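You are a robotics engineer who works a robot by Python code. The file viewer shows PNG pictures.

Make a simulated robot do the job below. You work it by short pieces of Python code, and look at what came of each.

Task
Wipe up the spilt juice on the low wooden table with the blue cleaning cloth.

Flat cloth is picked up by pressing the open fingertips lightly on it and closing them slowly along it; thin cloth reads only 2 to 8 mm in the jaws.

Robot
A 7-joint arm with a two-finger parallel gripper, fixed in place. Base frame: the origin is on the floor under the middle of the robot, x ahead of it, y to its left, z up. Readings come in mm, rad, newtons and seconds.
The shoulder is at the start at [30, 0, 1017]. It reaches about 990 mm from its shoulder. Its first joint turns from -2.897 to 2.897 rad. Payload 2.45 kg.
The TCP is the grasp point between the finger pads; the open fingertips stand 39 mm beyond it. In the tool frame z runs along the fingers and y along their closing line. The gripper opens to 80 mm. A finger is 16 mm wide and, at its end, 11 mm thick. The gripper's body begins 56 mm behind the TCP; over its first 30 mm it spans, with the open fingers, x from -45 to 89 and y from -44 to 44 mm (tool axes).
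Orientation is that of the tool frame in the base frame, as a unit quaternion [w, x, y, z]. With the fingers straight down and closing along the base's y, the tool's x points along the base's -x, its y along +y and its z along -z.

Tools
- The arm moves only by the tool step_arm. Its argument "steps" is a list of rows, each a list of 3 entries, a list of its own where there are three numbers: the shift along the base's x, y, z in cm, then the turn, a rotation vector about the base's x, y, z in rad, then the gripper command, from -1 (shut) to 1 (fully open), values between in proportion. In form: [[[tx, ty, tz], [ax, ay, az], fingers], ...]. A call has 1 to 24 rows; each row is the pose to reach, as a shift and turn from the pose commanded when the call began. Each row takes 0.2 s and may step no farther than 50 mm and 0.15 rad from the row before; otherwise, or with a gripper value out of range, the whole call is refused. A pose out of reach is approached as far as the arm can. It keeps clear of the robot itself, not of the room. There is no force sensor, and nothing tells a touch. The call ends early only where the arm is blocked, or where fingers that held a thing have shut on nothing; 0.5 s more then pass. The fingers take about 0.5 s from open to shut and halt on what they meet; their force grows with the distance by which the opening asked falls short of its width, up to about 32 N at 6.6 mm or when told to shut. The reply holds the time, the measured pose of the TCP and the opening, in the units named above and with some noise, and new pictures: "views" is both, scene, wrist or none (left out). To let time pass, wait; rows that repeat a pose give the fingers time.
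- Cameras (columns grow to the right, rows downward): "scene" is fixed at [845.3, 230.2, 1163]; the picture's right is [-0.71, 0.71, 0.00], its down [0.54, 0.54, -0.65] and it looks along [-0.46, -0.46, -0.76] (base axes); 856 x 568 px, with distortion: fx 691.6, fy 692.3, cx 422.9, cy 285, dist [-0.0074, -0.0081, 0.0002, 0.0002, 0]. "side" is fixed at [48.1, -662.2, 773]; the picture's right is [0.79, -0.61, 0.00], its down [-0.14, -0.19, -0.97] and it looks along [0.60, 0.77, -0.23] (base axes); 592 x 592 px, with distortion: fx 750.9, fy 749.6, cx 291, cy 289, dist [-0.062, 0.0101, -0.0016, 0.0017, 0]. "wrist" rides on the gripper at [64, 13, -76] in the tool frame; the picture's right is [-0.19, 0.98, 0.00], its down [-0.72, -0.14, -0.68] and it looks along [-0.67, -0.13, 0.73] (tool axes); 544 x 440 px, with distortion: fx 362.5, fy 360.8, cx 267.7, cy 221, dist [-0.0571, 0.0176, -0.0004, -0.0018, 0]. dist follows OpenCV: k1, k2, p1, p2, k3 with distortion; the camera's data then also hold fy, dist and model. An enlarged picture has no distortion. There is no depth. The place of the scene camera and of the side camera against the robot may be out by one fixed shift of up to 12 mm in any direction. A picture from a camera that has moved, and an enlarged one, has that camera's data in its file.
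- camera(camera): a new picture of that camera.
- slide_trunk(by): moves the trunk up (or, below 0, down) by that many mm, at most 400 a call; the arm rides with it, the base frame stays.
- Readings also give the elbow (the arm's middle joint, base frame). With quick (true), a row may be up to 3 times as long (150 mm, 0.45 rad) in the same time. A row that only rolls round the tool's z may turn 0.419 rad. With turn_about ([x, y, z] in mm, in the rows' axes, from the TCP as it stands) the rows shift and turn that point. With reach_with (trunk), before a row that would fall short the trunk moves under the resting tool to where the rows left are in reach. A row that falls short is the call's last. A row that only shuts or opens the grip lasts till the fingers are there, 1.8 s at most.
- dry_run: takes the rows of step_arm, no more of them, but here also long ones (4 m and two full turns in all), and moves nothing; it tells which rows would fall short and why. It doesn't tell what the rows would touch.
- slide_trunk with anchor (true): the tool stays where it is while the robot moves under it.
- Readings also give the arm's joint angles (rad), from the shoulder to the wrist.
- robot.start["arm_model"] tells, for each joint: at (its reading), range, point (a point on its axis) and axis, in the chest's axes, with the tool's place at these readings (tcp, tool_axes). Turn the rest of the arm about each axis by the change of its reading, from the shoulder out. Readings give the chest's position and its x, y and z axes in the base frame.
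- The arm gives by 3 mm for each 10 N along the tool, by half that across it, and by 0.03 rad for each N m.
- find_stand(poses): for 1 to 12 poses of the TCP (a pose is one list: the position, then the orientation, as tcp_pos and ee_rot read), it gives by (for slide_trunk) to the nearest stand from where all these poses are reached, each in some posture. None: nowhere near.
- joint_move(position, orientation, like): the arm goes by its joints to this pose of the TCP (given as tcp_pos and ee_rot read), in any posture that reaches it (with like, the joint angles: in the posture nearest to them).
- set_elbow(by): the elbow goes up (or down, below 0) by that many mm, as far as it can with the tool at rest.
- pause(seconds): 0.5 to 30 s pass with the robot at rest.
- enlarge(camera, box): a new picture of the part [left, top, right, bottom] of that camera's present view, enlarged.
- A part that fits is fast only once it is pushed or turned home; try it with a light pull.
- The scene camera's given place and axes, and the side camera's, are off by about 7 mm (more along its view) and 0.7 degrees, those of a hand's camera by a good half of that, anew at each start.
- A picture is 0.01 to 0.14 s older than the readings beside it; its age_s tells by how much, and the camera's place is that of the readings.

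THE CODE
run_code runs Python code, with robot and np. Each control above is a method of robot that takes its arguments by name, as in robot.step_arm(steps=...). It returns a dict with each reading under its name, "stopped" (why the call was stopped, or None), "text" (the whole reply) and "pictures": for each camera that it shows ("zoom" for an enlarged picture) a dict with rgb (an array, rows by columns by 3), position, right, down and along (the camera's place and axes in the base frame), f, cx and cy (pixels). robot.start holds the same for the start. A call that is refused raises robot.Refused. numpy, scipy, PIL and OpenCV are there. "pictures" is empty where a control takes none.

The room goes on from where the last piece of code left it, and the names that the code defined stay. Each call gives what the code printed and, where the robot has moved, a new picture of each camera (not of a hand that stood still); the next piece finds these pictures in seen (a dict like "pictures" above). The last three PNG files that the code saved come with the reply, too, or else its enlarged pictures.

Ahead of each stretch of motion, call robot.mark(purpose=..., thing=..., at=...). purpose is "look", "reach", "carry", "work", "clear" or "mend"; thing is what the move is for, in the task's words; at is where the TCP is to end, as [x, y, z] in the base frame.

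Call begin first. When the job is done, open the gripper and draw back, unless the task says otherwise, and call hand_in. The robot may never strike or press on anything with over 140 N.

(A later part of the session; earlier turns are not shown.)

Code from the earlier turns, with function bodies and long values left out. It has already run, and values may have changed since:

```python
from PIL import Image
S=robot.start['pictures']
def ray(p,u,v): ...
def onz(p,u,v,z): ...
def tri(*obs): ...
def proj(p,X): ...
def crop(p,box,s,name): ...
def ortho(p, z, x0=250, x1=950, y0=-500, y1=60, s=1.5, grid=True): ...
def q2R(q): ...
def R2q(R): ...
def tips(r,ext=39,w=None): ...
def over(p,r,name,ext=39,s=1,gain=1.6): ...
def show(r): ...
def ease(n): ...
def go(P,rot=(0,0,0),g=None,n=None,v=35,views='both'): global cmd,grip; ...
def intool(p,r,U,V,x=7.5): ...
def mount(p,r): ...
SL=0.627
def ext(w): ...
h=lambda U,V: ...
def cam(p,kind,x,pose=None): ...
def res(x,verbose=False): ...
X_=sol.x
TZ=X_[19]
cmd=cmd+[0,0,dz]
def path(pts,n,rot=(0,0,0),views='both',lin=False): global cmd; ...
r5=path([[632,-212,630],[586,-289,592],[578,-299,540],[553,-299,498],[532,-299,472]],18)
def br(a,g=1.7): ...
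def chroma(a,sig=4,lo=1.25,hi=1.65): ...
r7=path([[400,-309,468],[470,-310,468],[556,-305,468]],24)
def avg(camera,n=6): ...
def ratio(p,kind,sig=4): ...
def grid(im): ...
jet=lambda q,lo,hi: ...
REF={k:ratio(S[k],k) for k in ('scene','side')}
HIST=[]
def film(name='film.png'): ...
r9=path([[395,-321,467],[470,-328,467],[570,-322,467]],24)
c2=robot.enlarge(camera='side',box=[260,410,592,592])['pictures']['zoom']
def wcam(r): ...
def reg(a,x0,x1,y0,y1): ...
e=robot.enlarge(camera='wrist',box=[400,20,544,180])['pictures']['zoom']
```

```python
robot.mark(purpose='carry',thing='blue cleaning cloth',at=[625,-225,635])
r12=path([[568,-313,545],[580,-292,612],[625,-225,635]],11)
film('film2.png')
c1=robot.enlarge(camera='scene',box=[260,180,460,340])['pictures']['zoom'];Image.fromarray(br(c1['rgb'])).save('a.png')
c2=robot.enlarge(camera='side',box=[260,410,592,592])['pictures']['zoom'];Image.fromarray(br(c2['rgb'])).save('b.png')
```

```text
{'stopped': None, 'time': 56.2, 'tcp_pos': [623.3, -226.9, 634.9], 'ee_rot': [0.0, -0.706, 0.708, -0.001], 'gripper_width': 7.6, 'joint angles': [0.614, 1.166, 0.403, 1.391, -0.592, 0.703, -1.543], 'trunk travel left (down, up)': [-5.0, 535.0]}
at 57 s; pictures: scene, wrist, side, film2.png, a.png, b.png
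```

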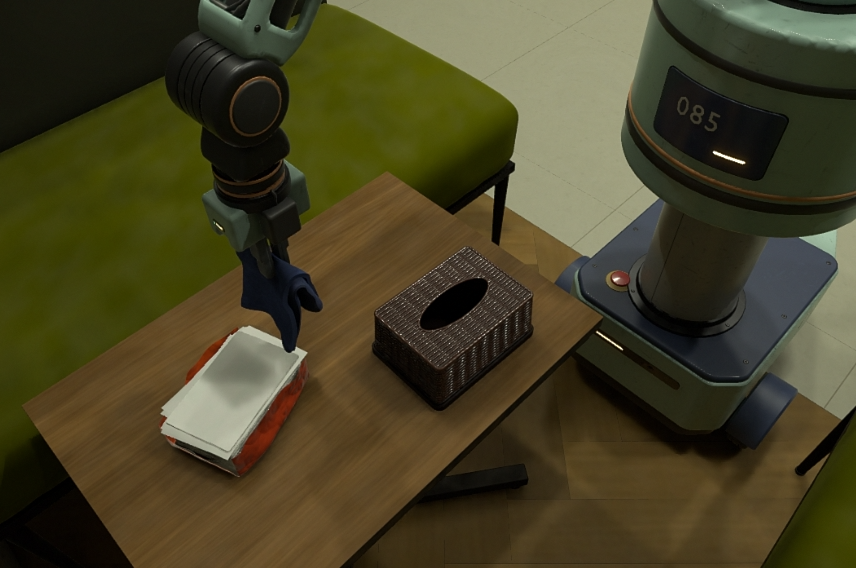

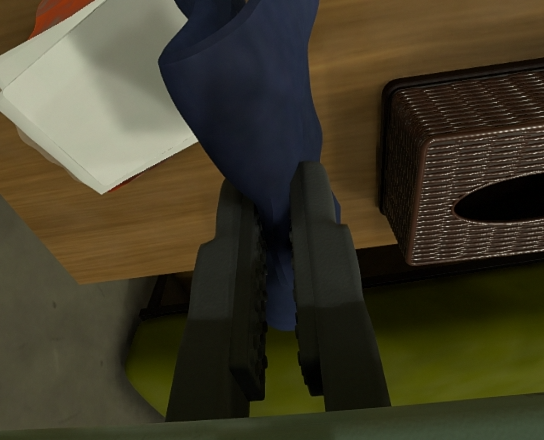

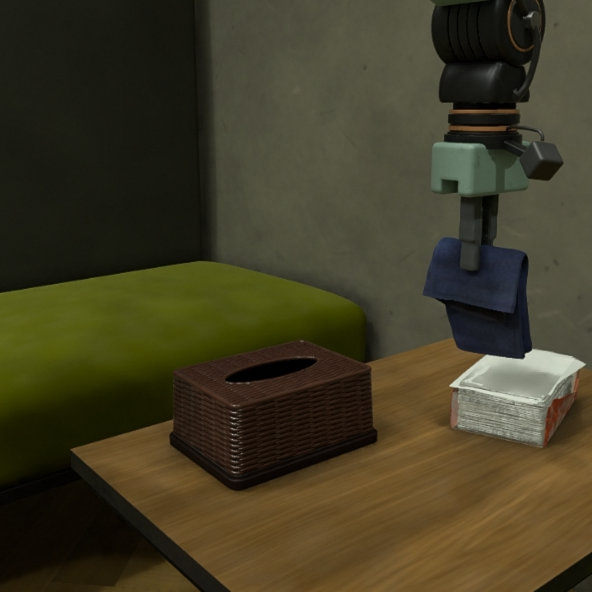

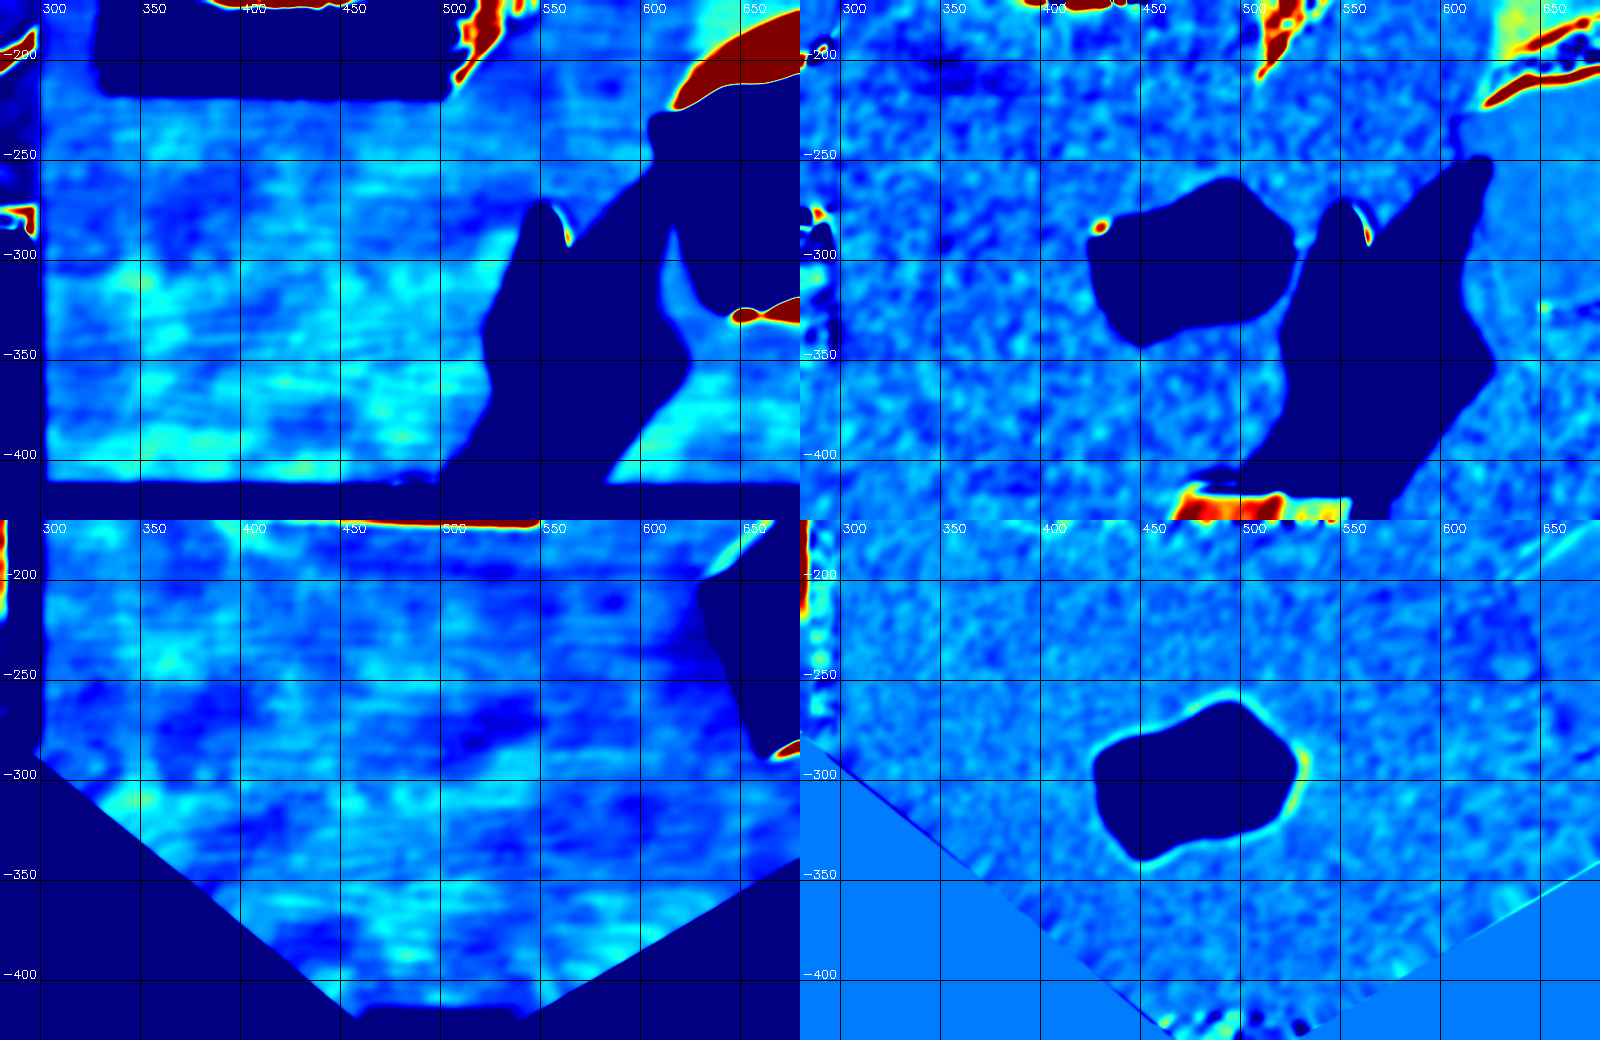

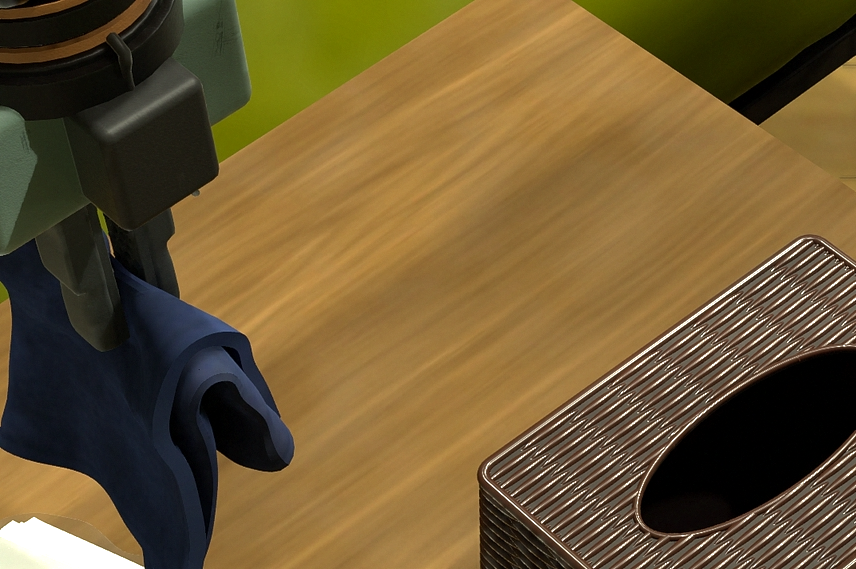

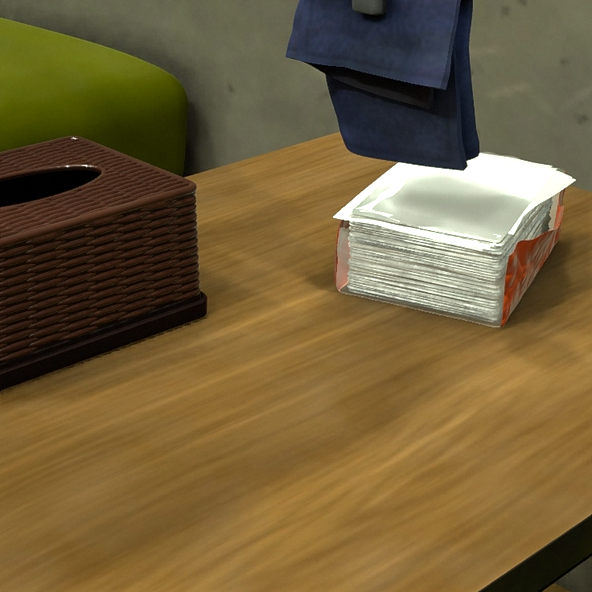

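```python
pts=[[715,-110,630],[756,-80,585],[760,-79,542],[744,-79,500],[728,-79,473]]
t=robot.dry_run(steps=[[((np.array(p)-cmd)/10).tolist(),[0,0,0],-1] for p in pts])['text'];print(t)
if t.startswith('every'):
    robot.mark(purpose='carry',thing='blue cleaning cloth',at=pts[-1])
    r13=path(pts,19)
    w1=robot.enlarge(camera='side',box=[360,290,510,420])
    w2=robot.enlarge(camera='scene',box=[160,390,400,568])
```

```text
every row is in reach
{'stopped': None, 'time': 61.4, 'tcp_pos': [726.4, -79.4, 476.0], 'ee_rot': [0.0, -0.706, 0.709, -0.001], 'gripper_width': 7.6, 'joint angles': [0.25, 1.672, 0.398, 0.682, -0.538, 0.852, -1.487], 'trunk travel left (down, up)': [-5.0, 535.0]}
at 61 s; pictures: scene, wrist, side, 149_zoom.png, 150_zoom.png
```

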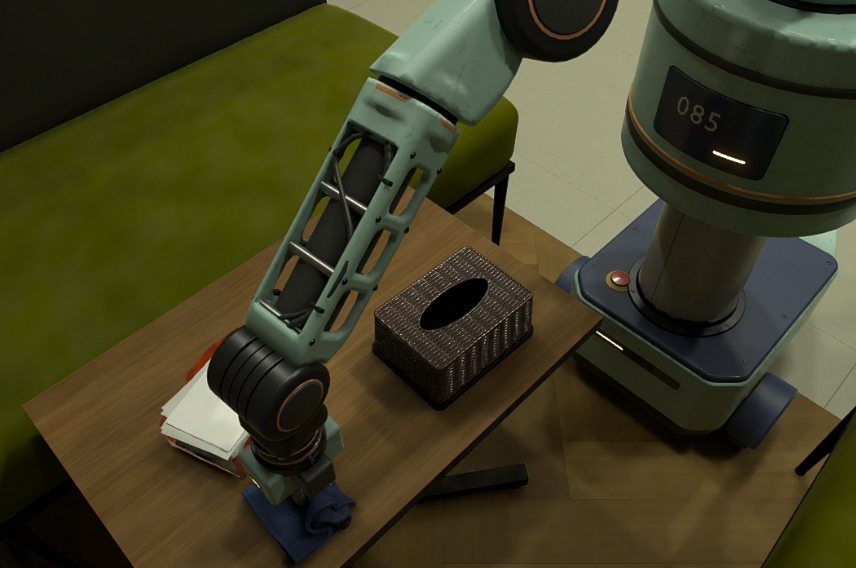

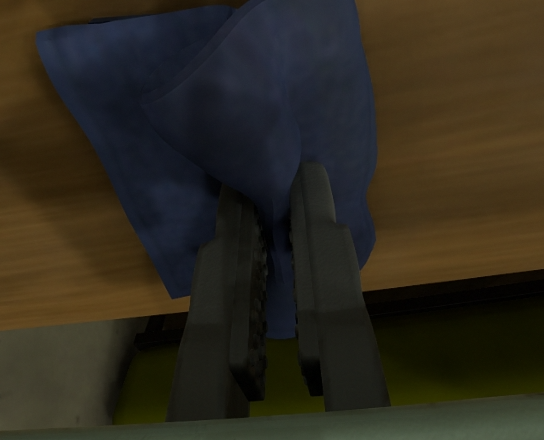

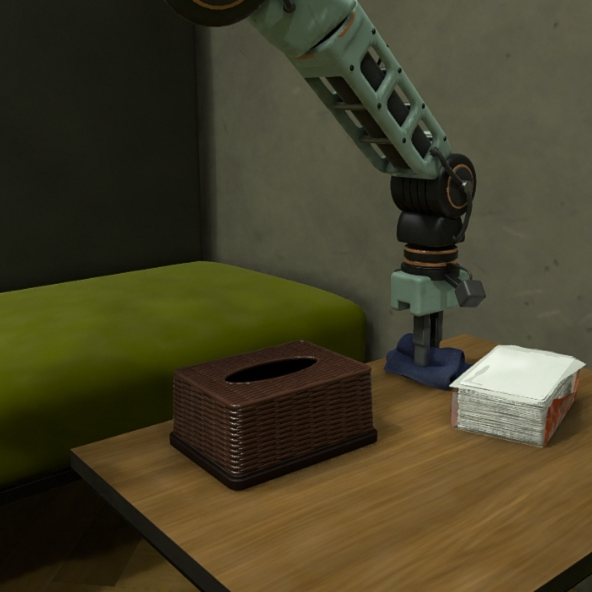

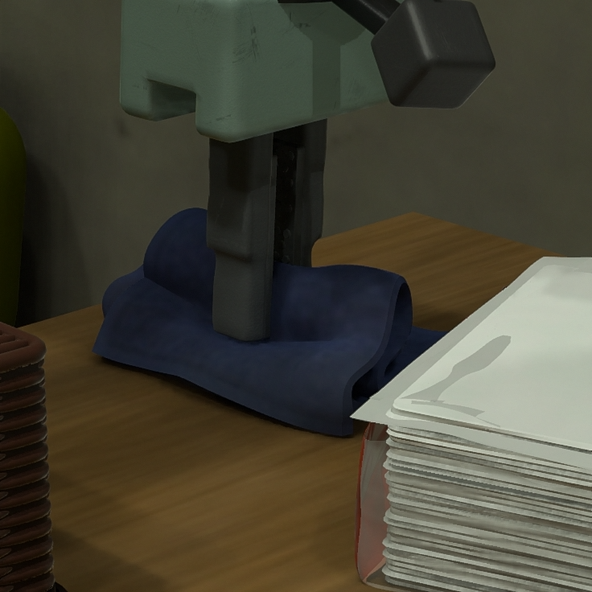

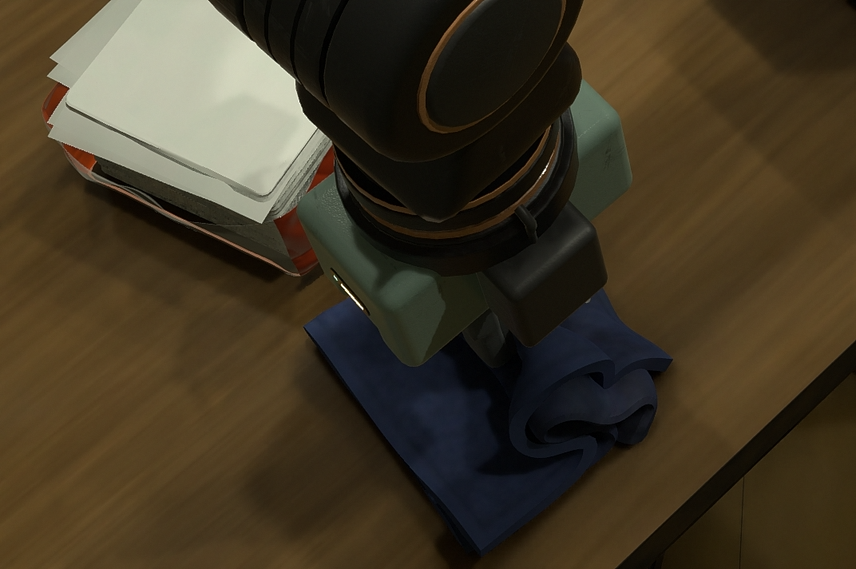

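```python
robot.mark(purpose='clear',thing='blue cleaning cloth',at=[640,-20,680])
rows=[]
for w in (18,30,42,54,66,80):
    rows.append([[0,0,(SL*(w-7.6)/2+2)/10],[0,0,0],w/40-1])
for d in ([0,0,45],[-3,2,75],[-12,8,108],[-28,19,140],[-48,32,168],[-70,47,192],[-84,56,204],[-88,59,207]):
    rows.append([(np.array(d)/10).tolist(),[0,0,0],1])
r14=robot.step_arm(steps=rows,views='both');show(r14);cmd=cmd+[-88,59,207];grip=1
film('film2.png')
sc=avg('scene');sd=avg('side')
Image.fromarray(ortho(cam(r14['pictures']['scene'],'scene',X_),TZ)).save('a.png')
d1=np.clip(np.abs(sc['rgb']-S['scene']['rgb'])*3,0,255).astype('u1');d2=np.clip(np.abs(sd['rgb']-S['side']['rgb'])*3,0,255).astype('u1')
Image.fromarray(np.hstack([d1,d2[24:]])).save('b.png')
```

```text
{'stopped': None, 'time': 64.8, 'tcp_pos': [637.9, -22.3, 680.0], 'ee_rot': [0.0, -0.706, 0.709, -0.002], 'gripper_width': 80.0, 'joint angles': [0.281, 1.026, 0.37, 1.541, -0.522, 0.672, -1.229], 'trunk travel left (down, up)': [-5.0, 535.0]}
at 65 s; pictures: scene, wrist, side, film2.png, a.png, b.png
```

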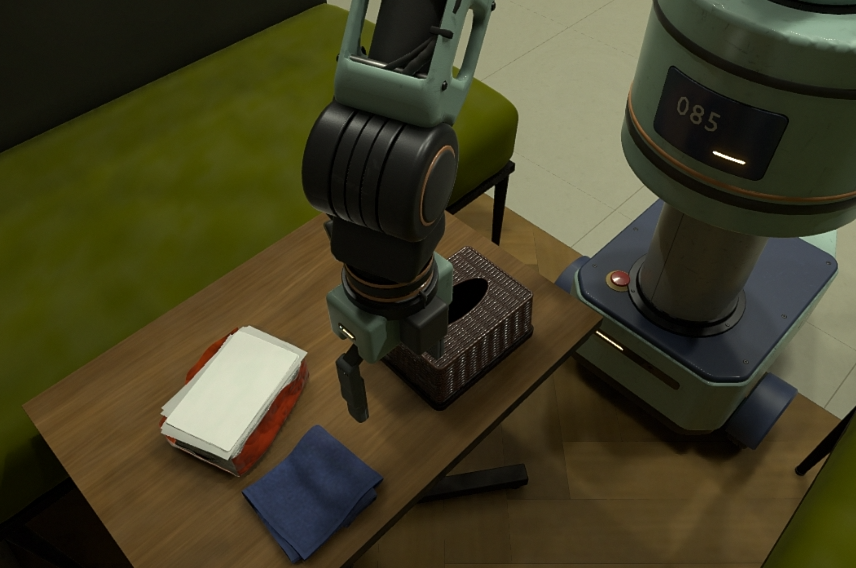

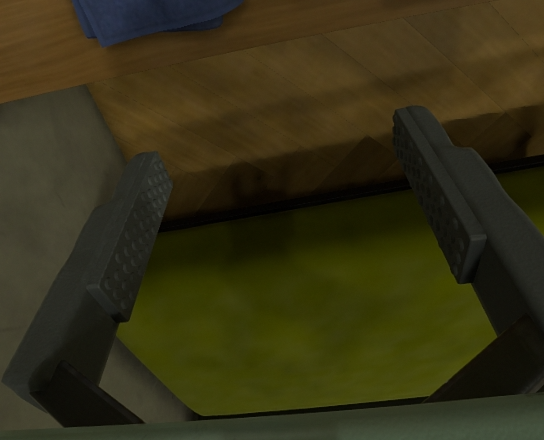

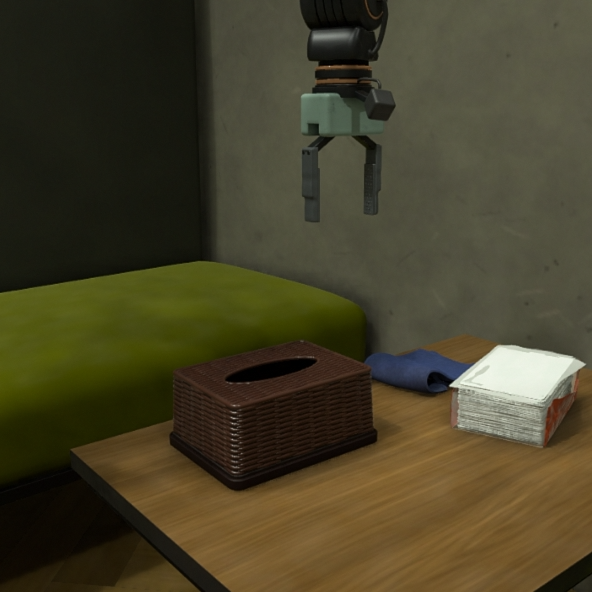

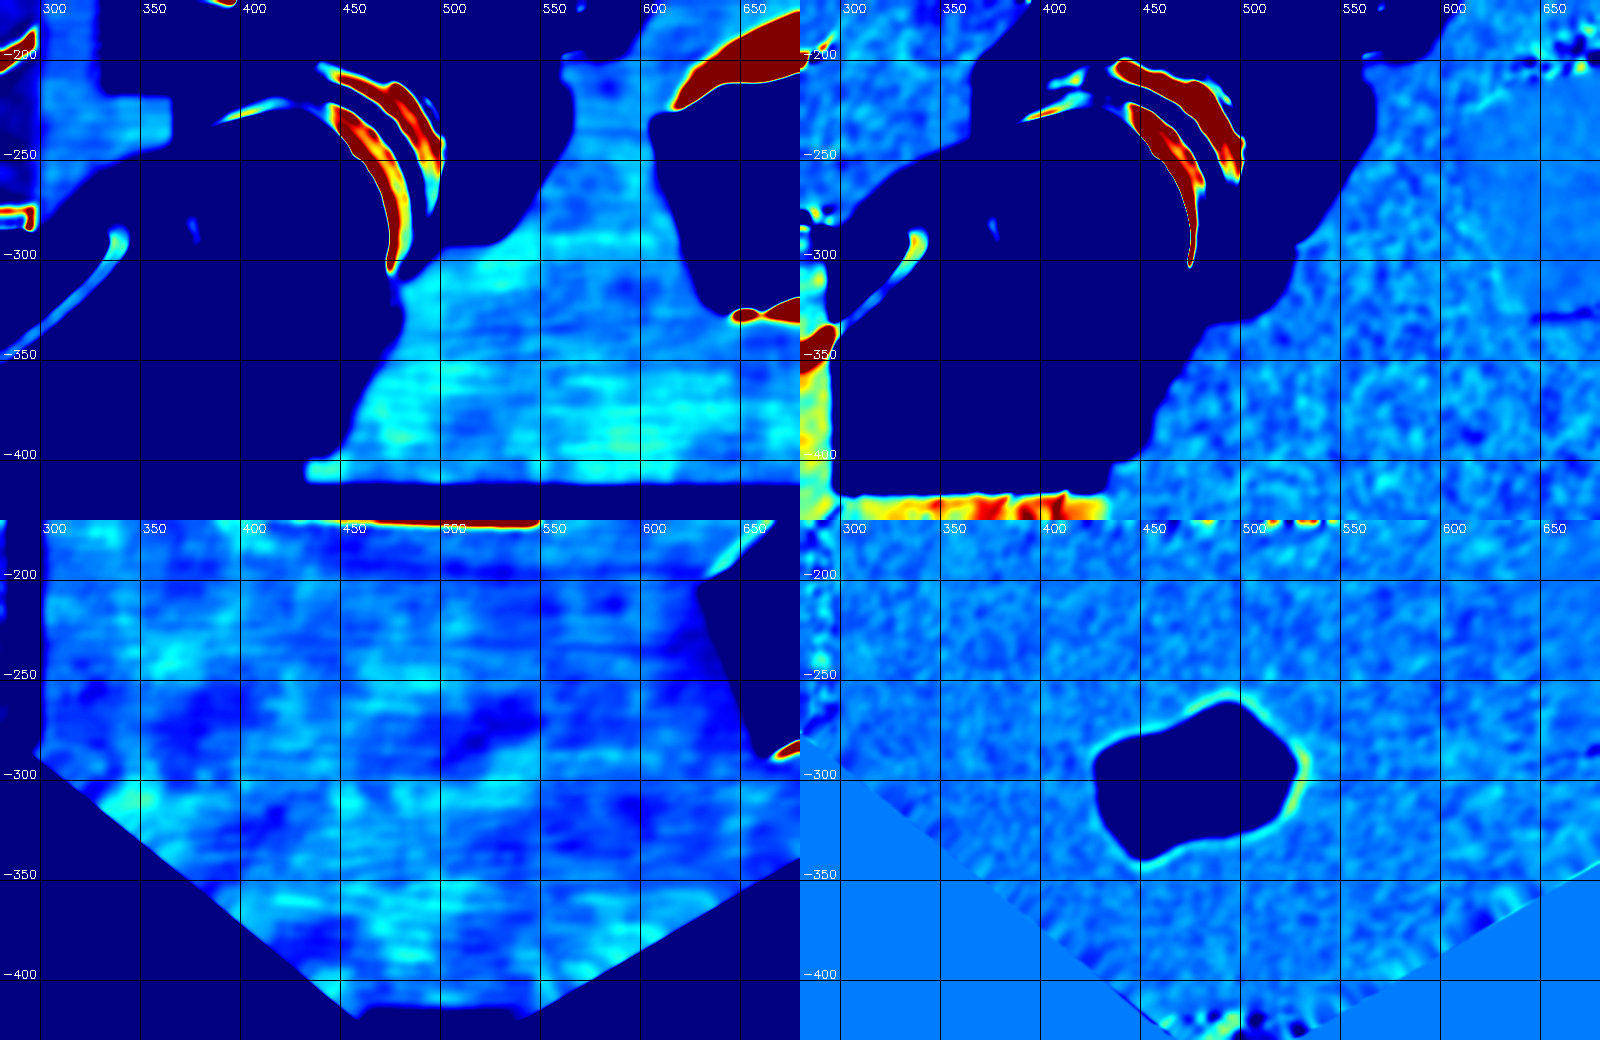

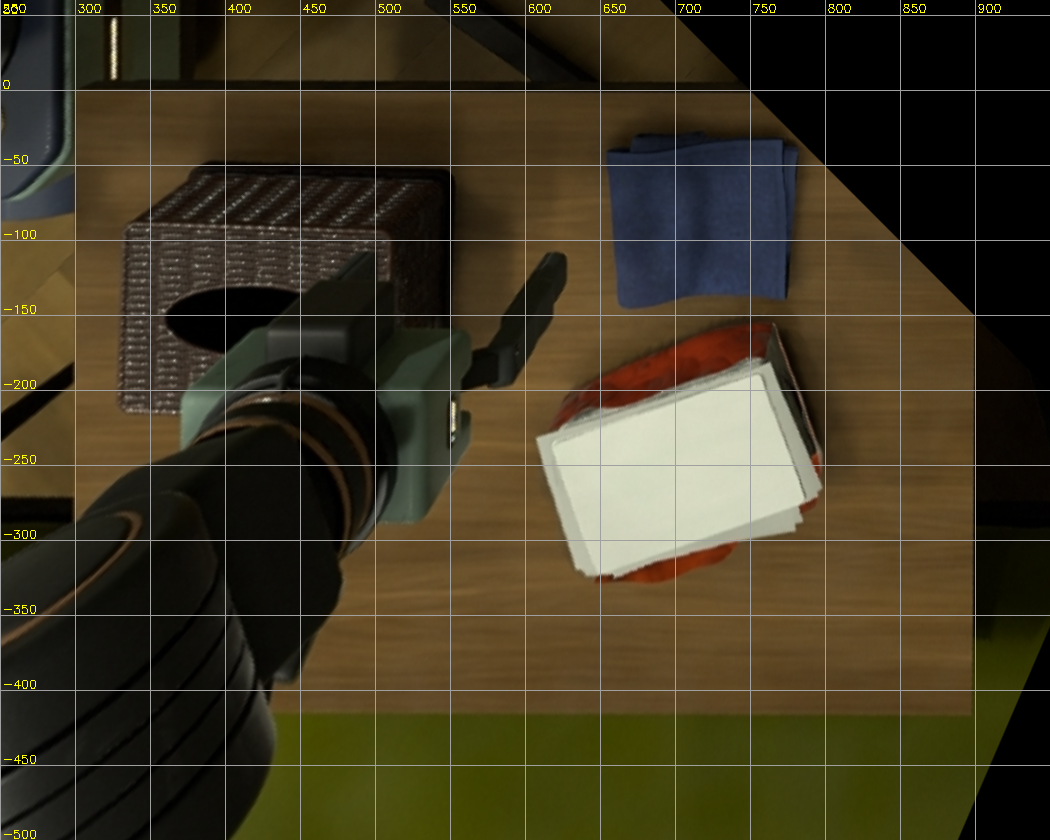

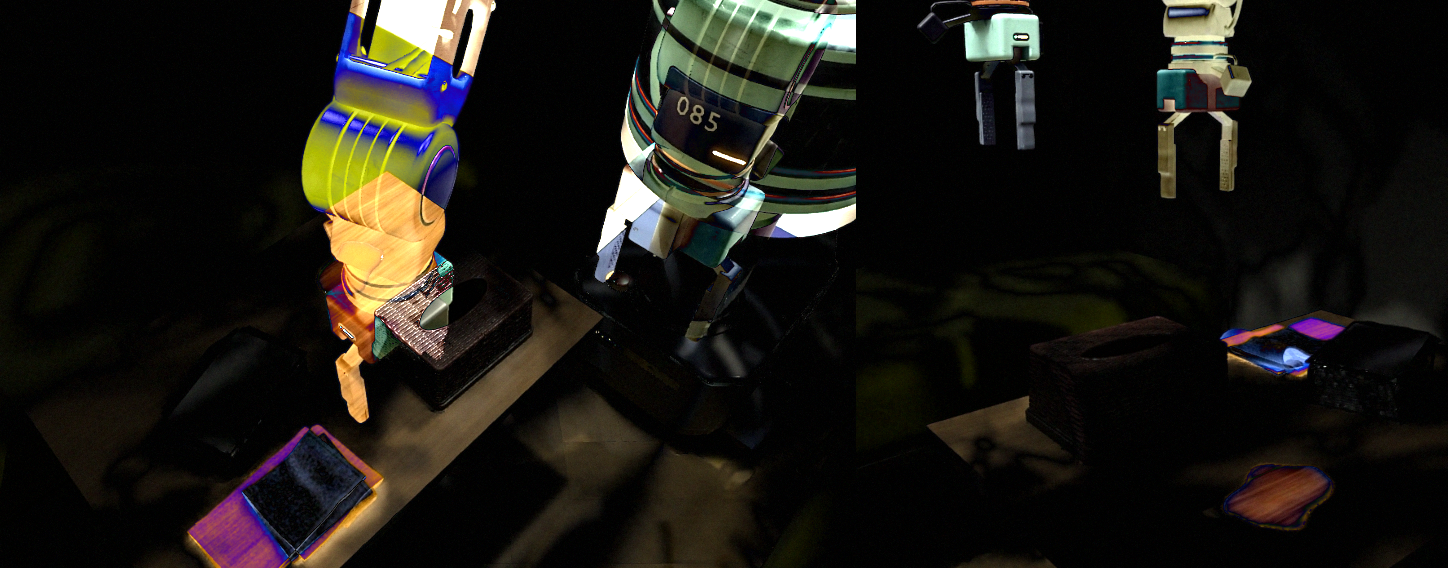

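Request:
hand_in()

```text
Handed in.
```

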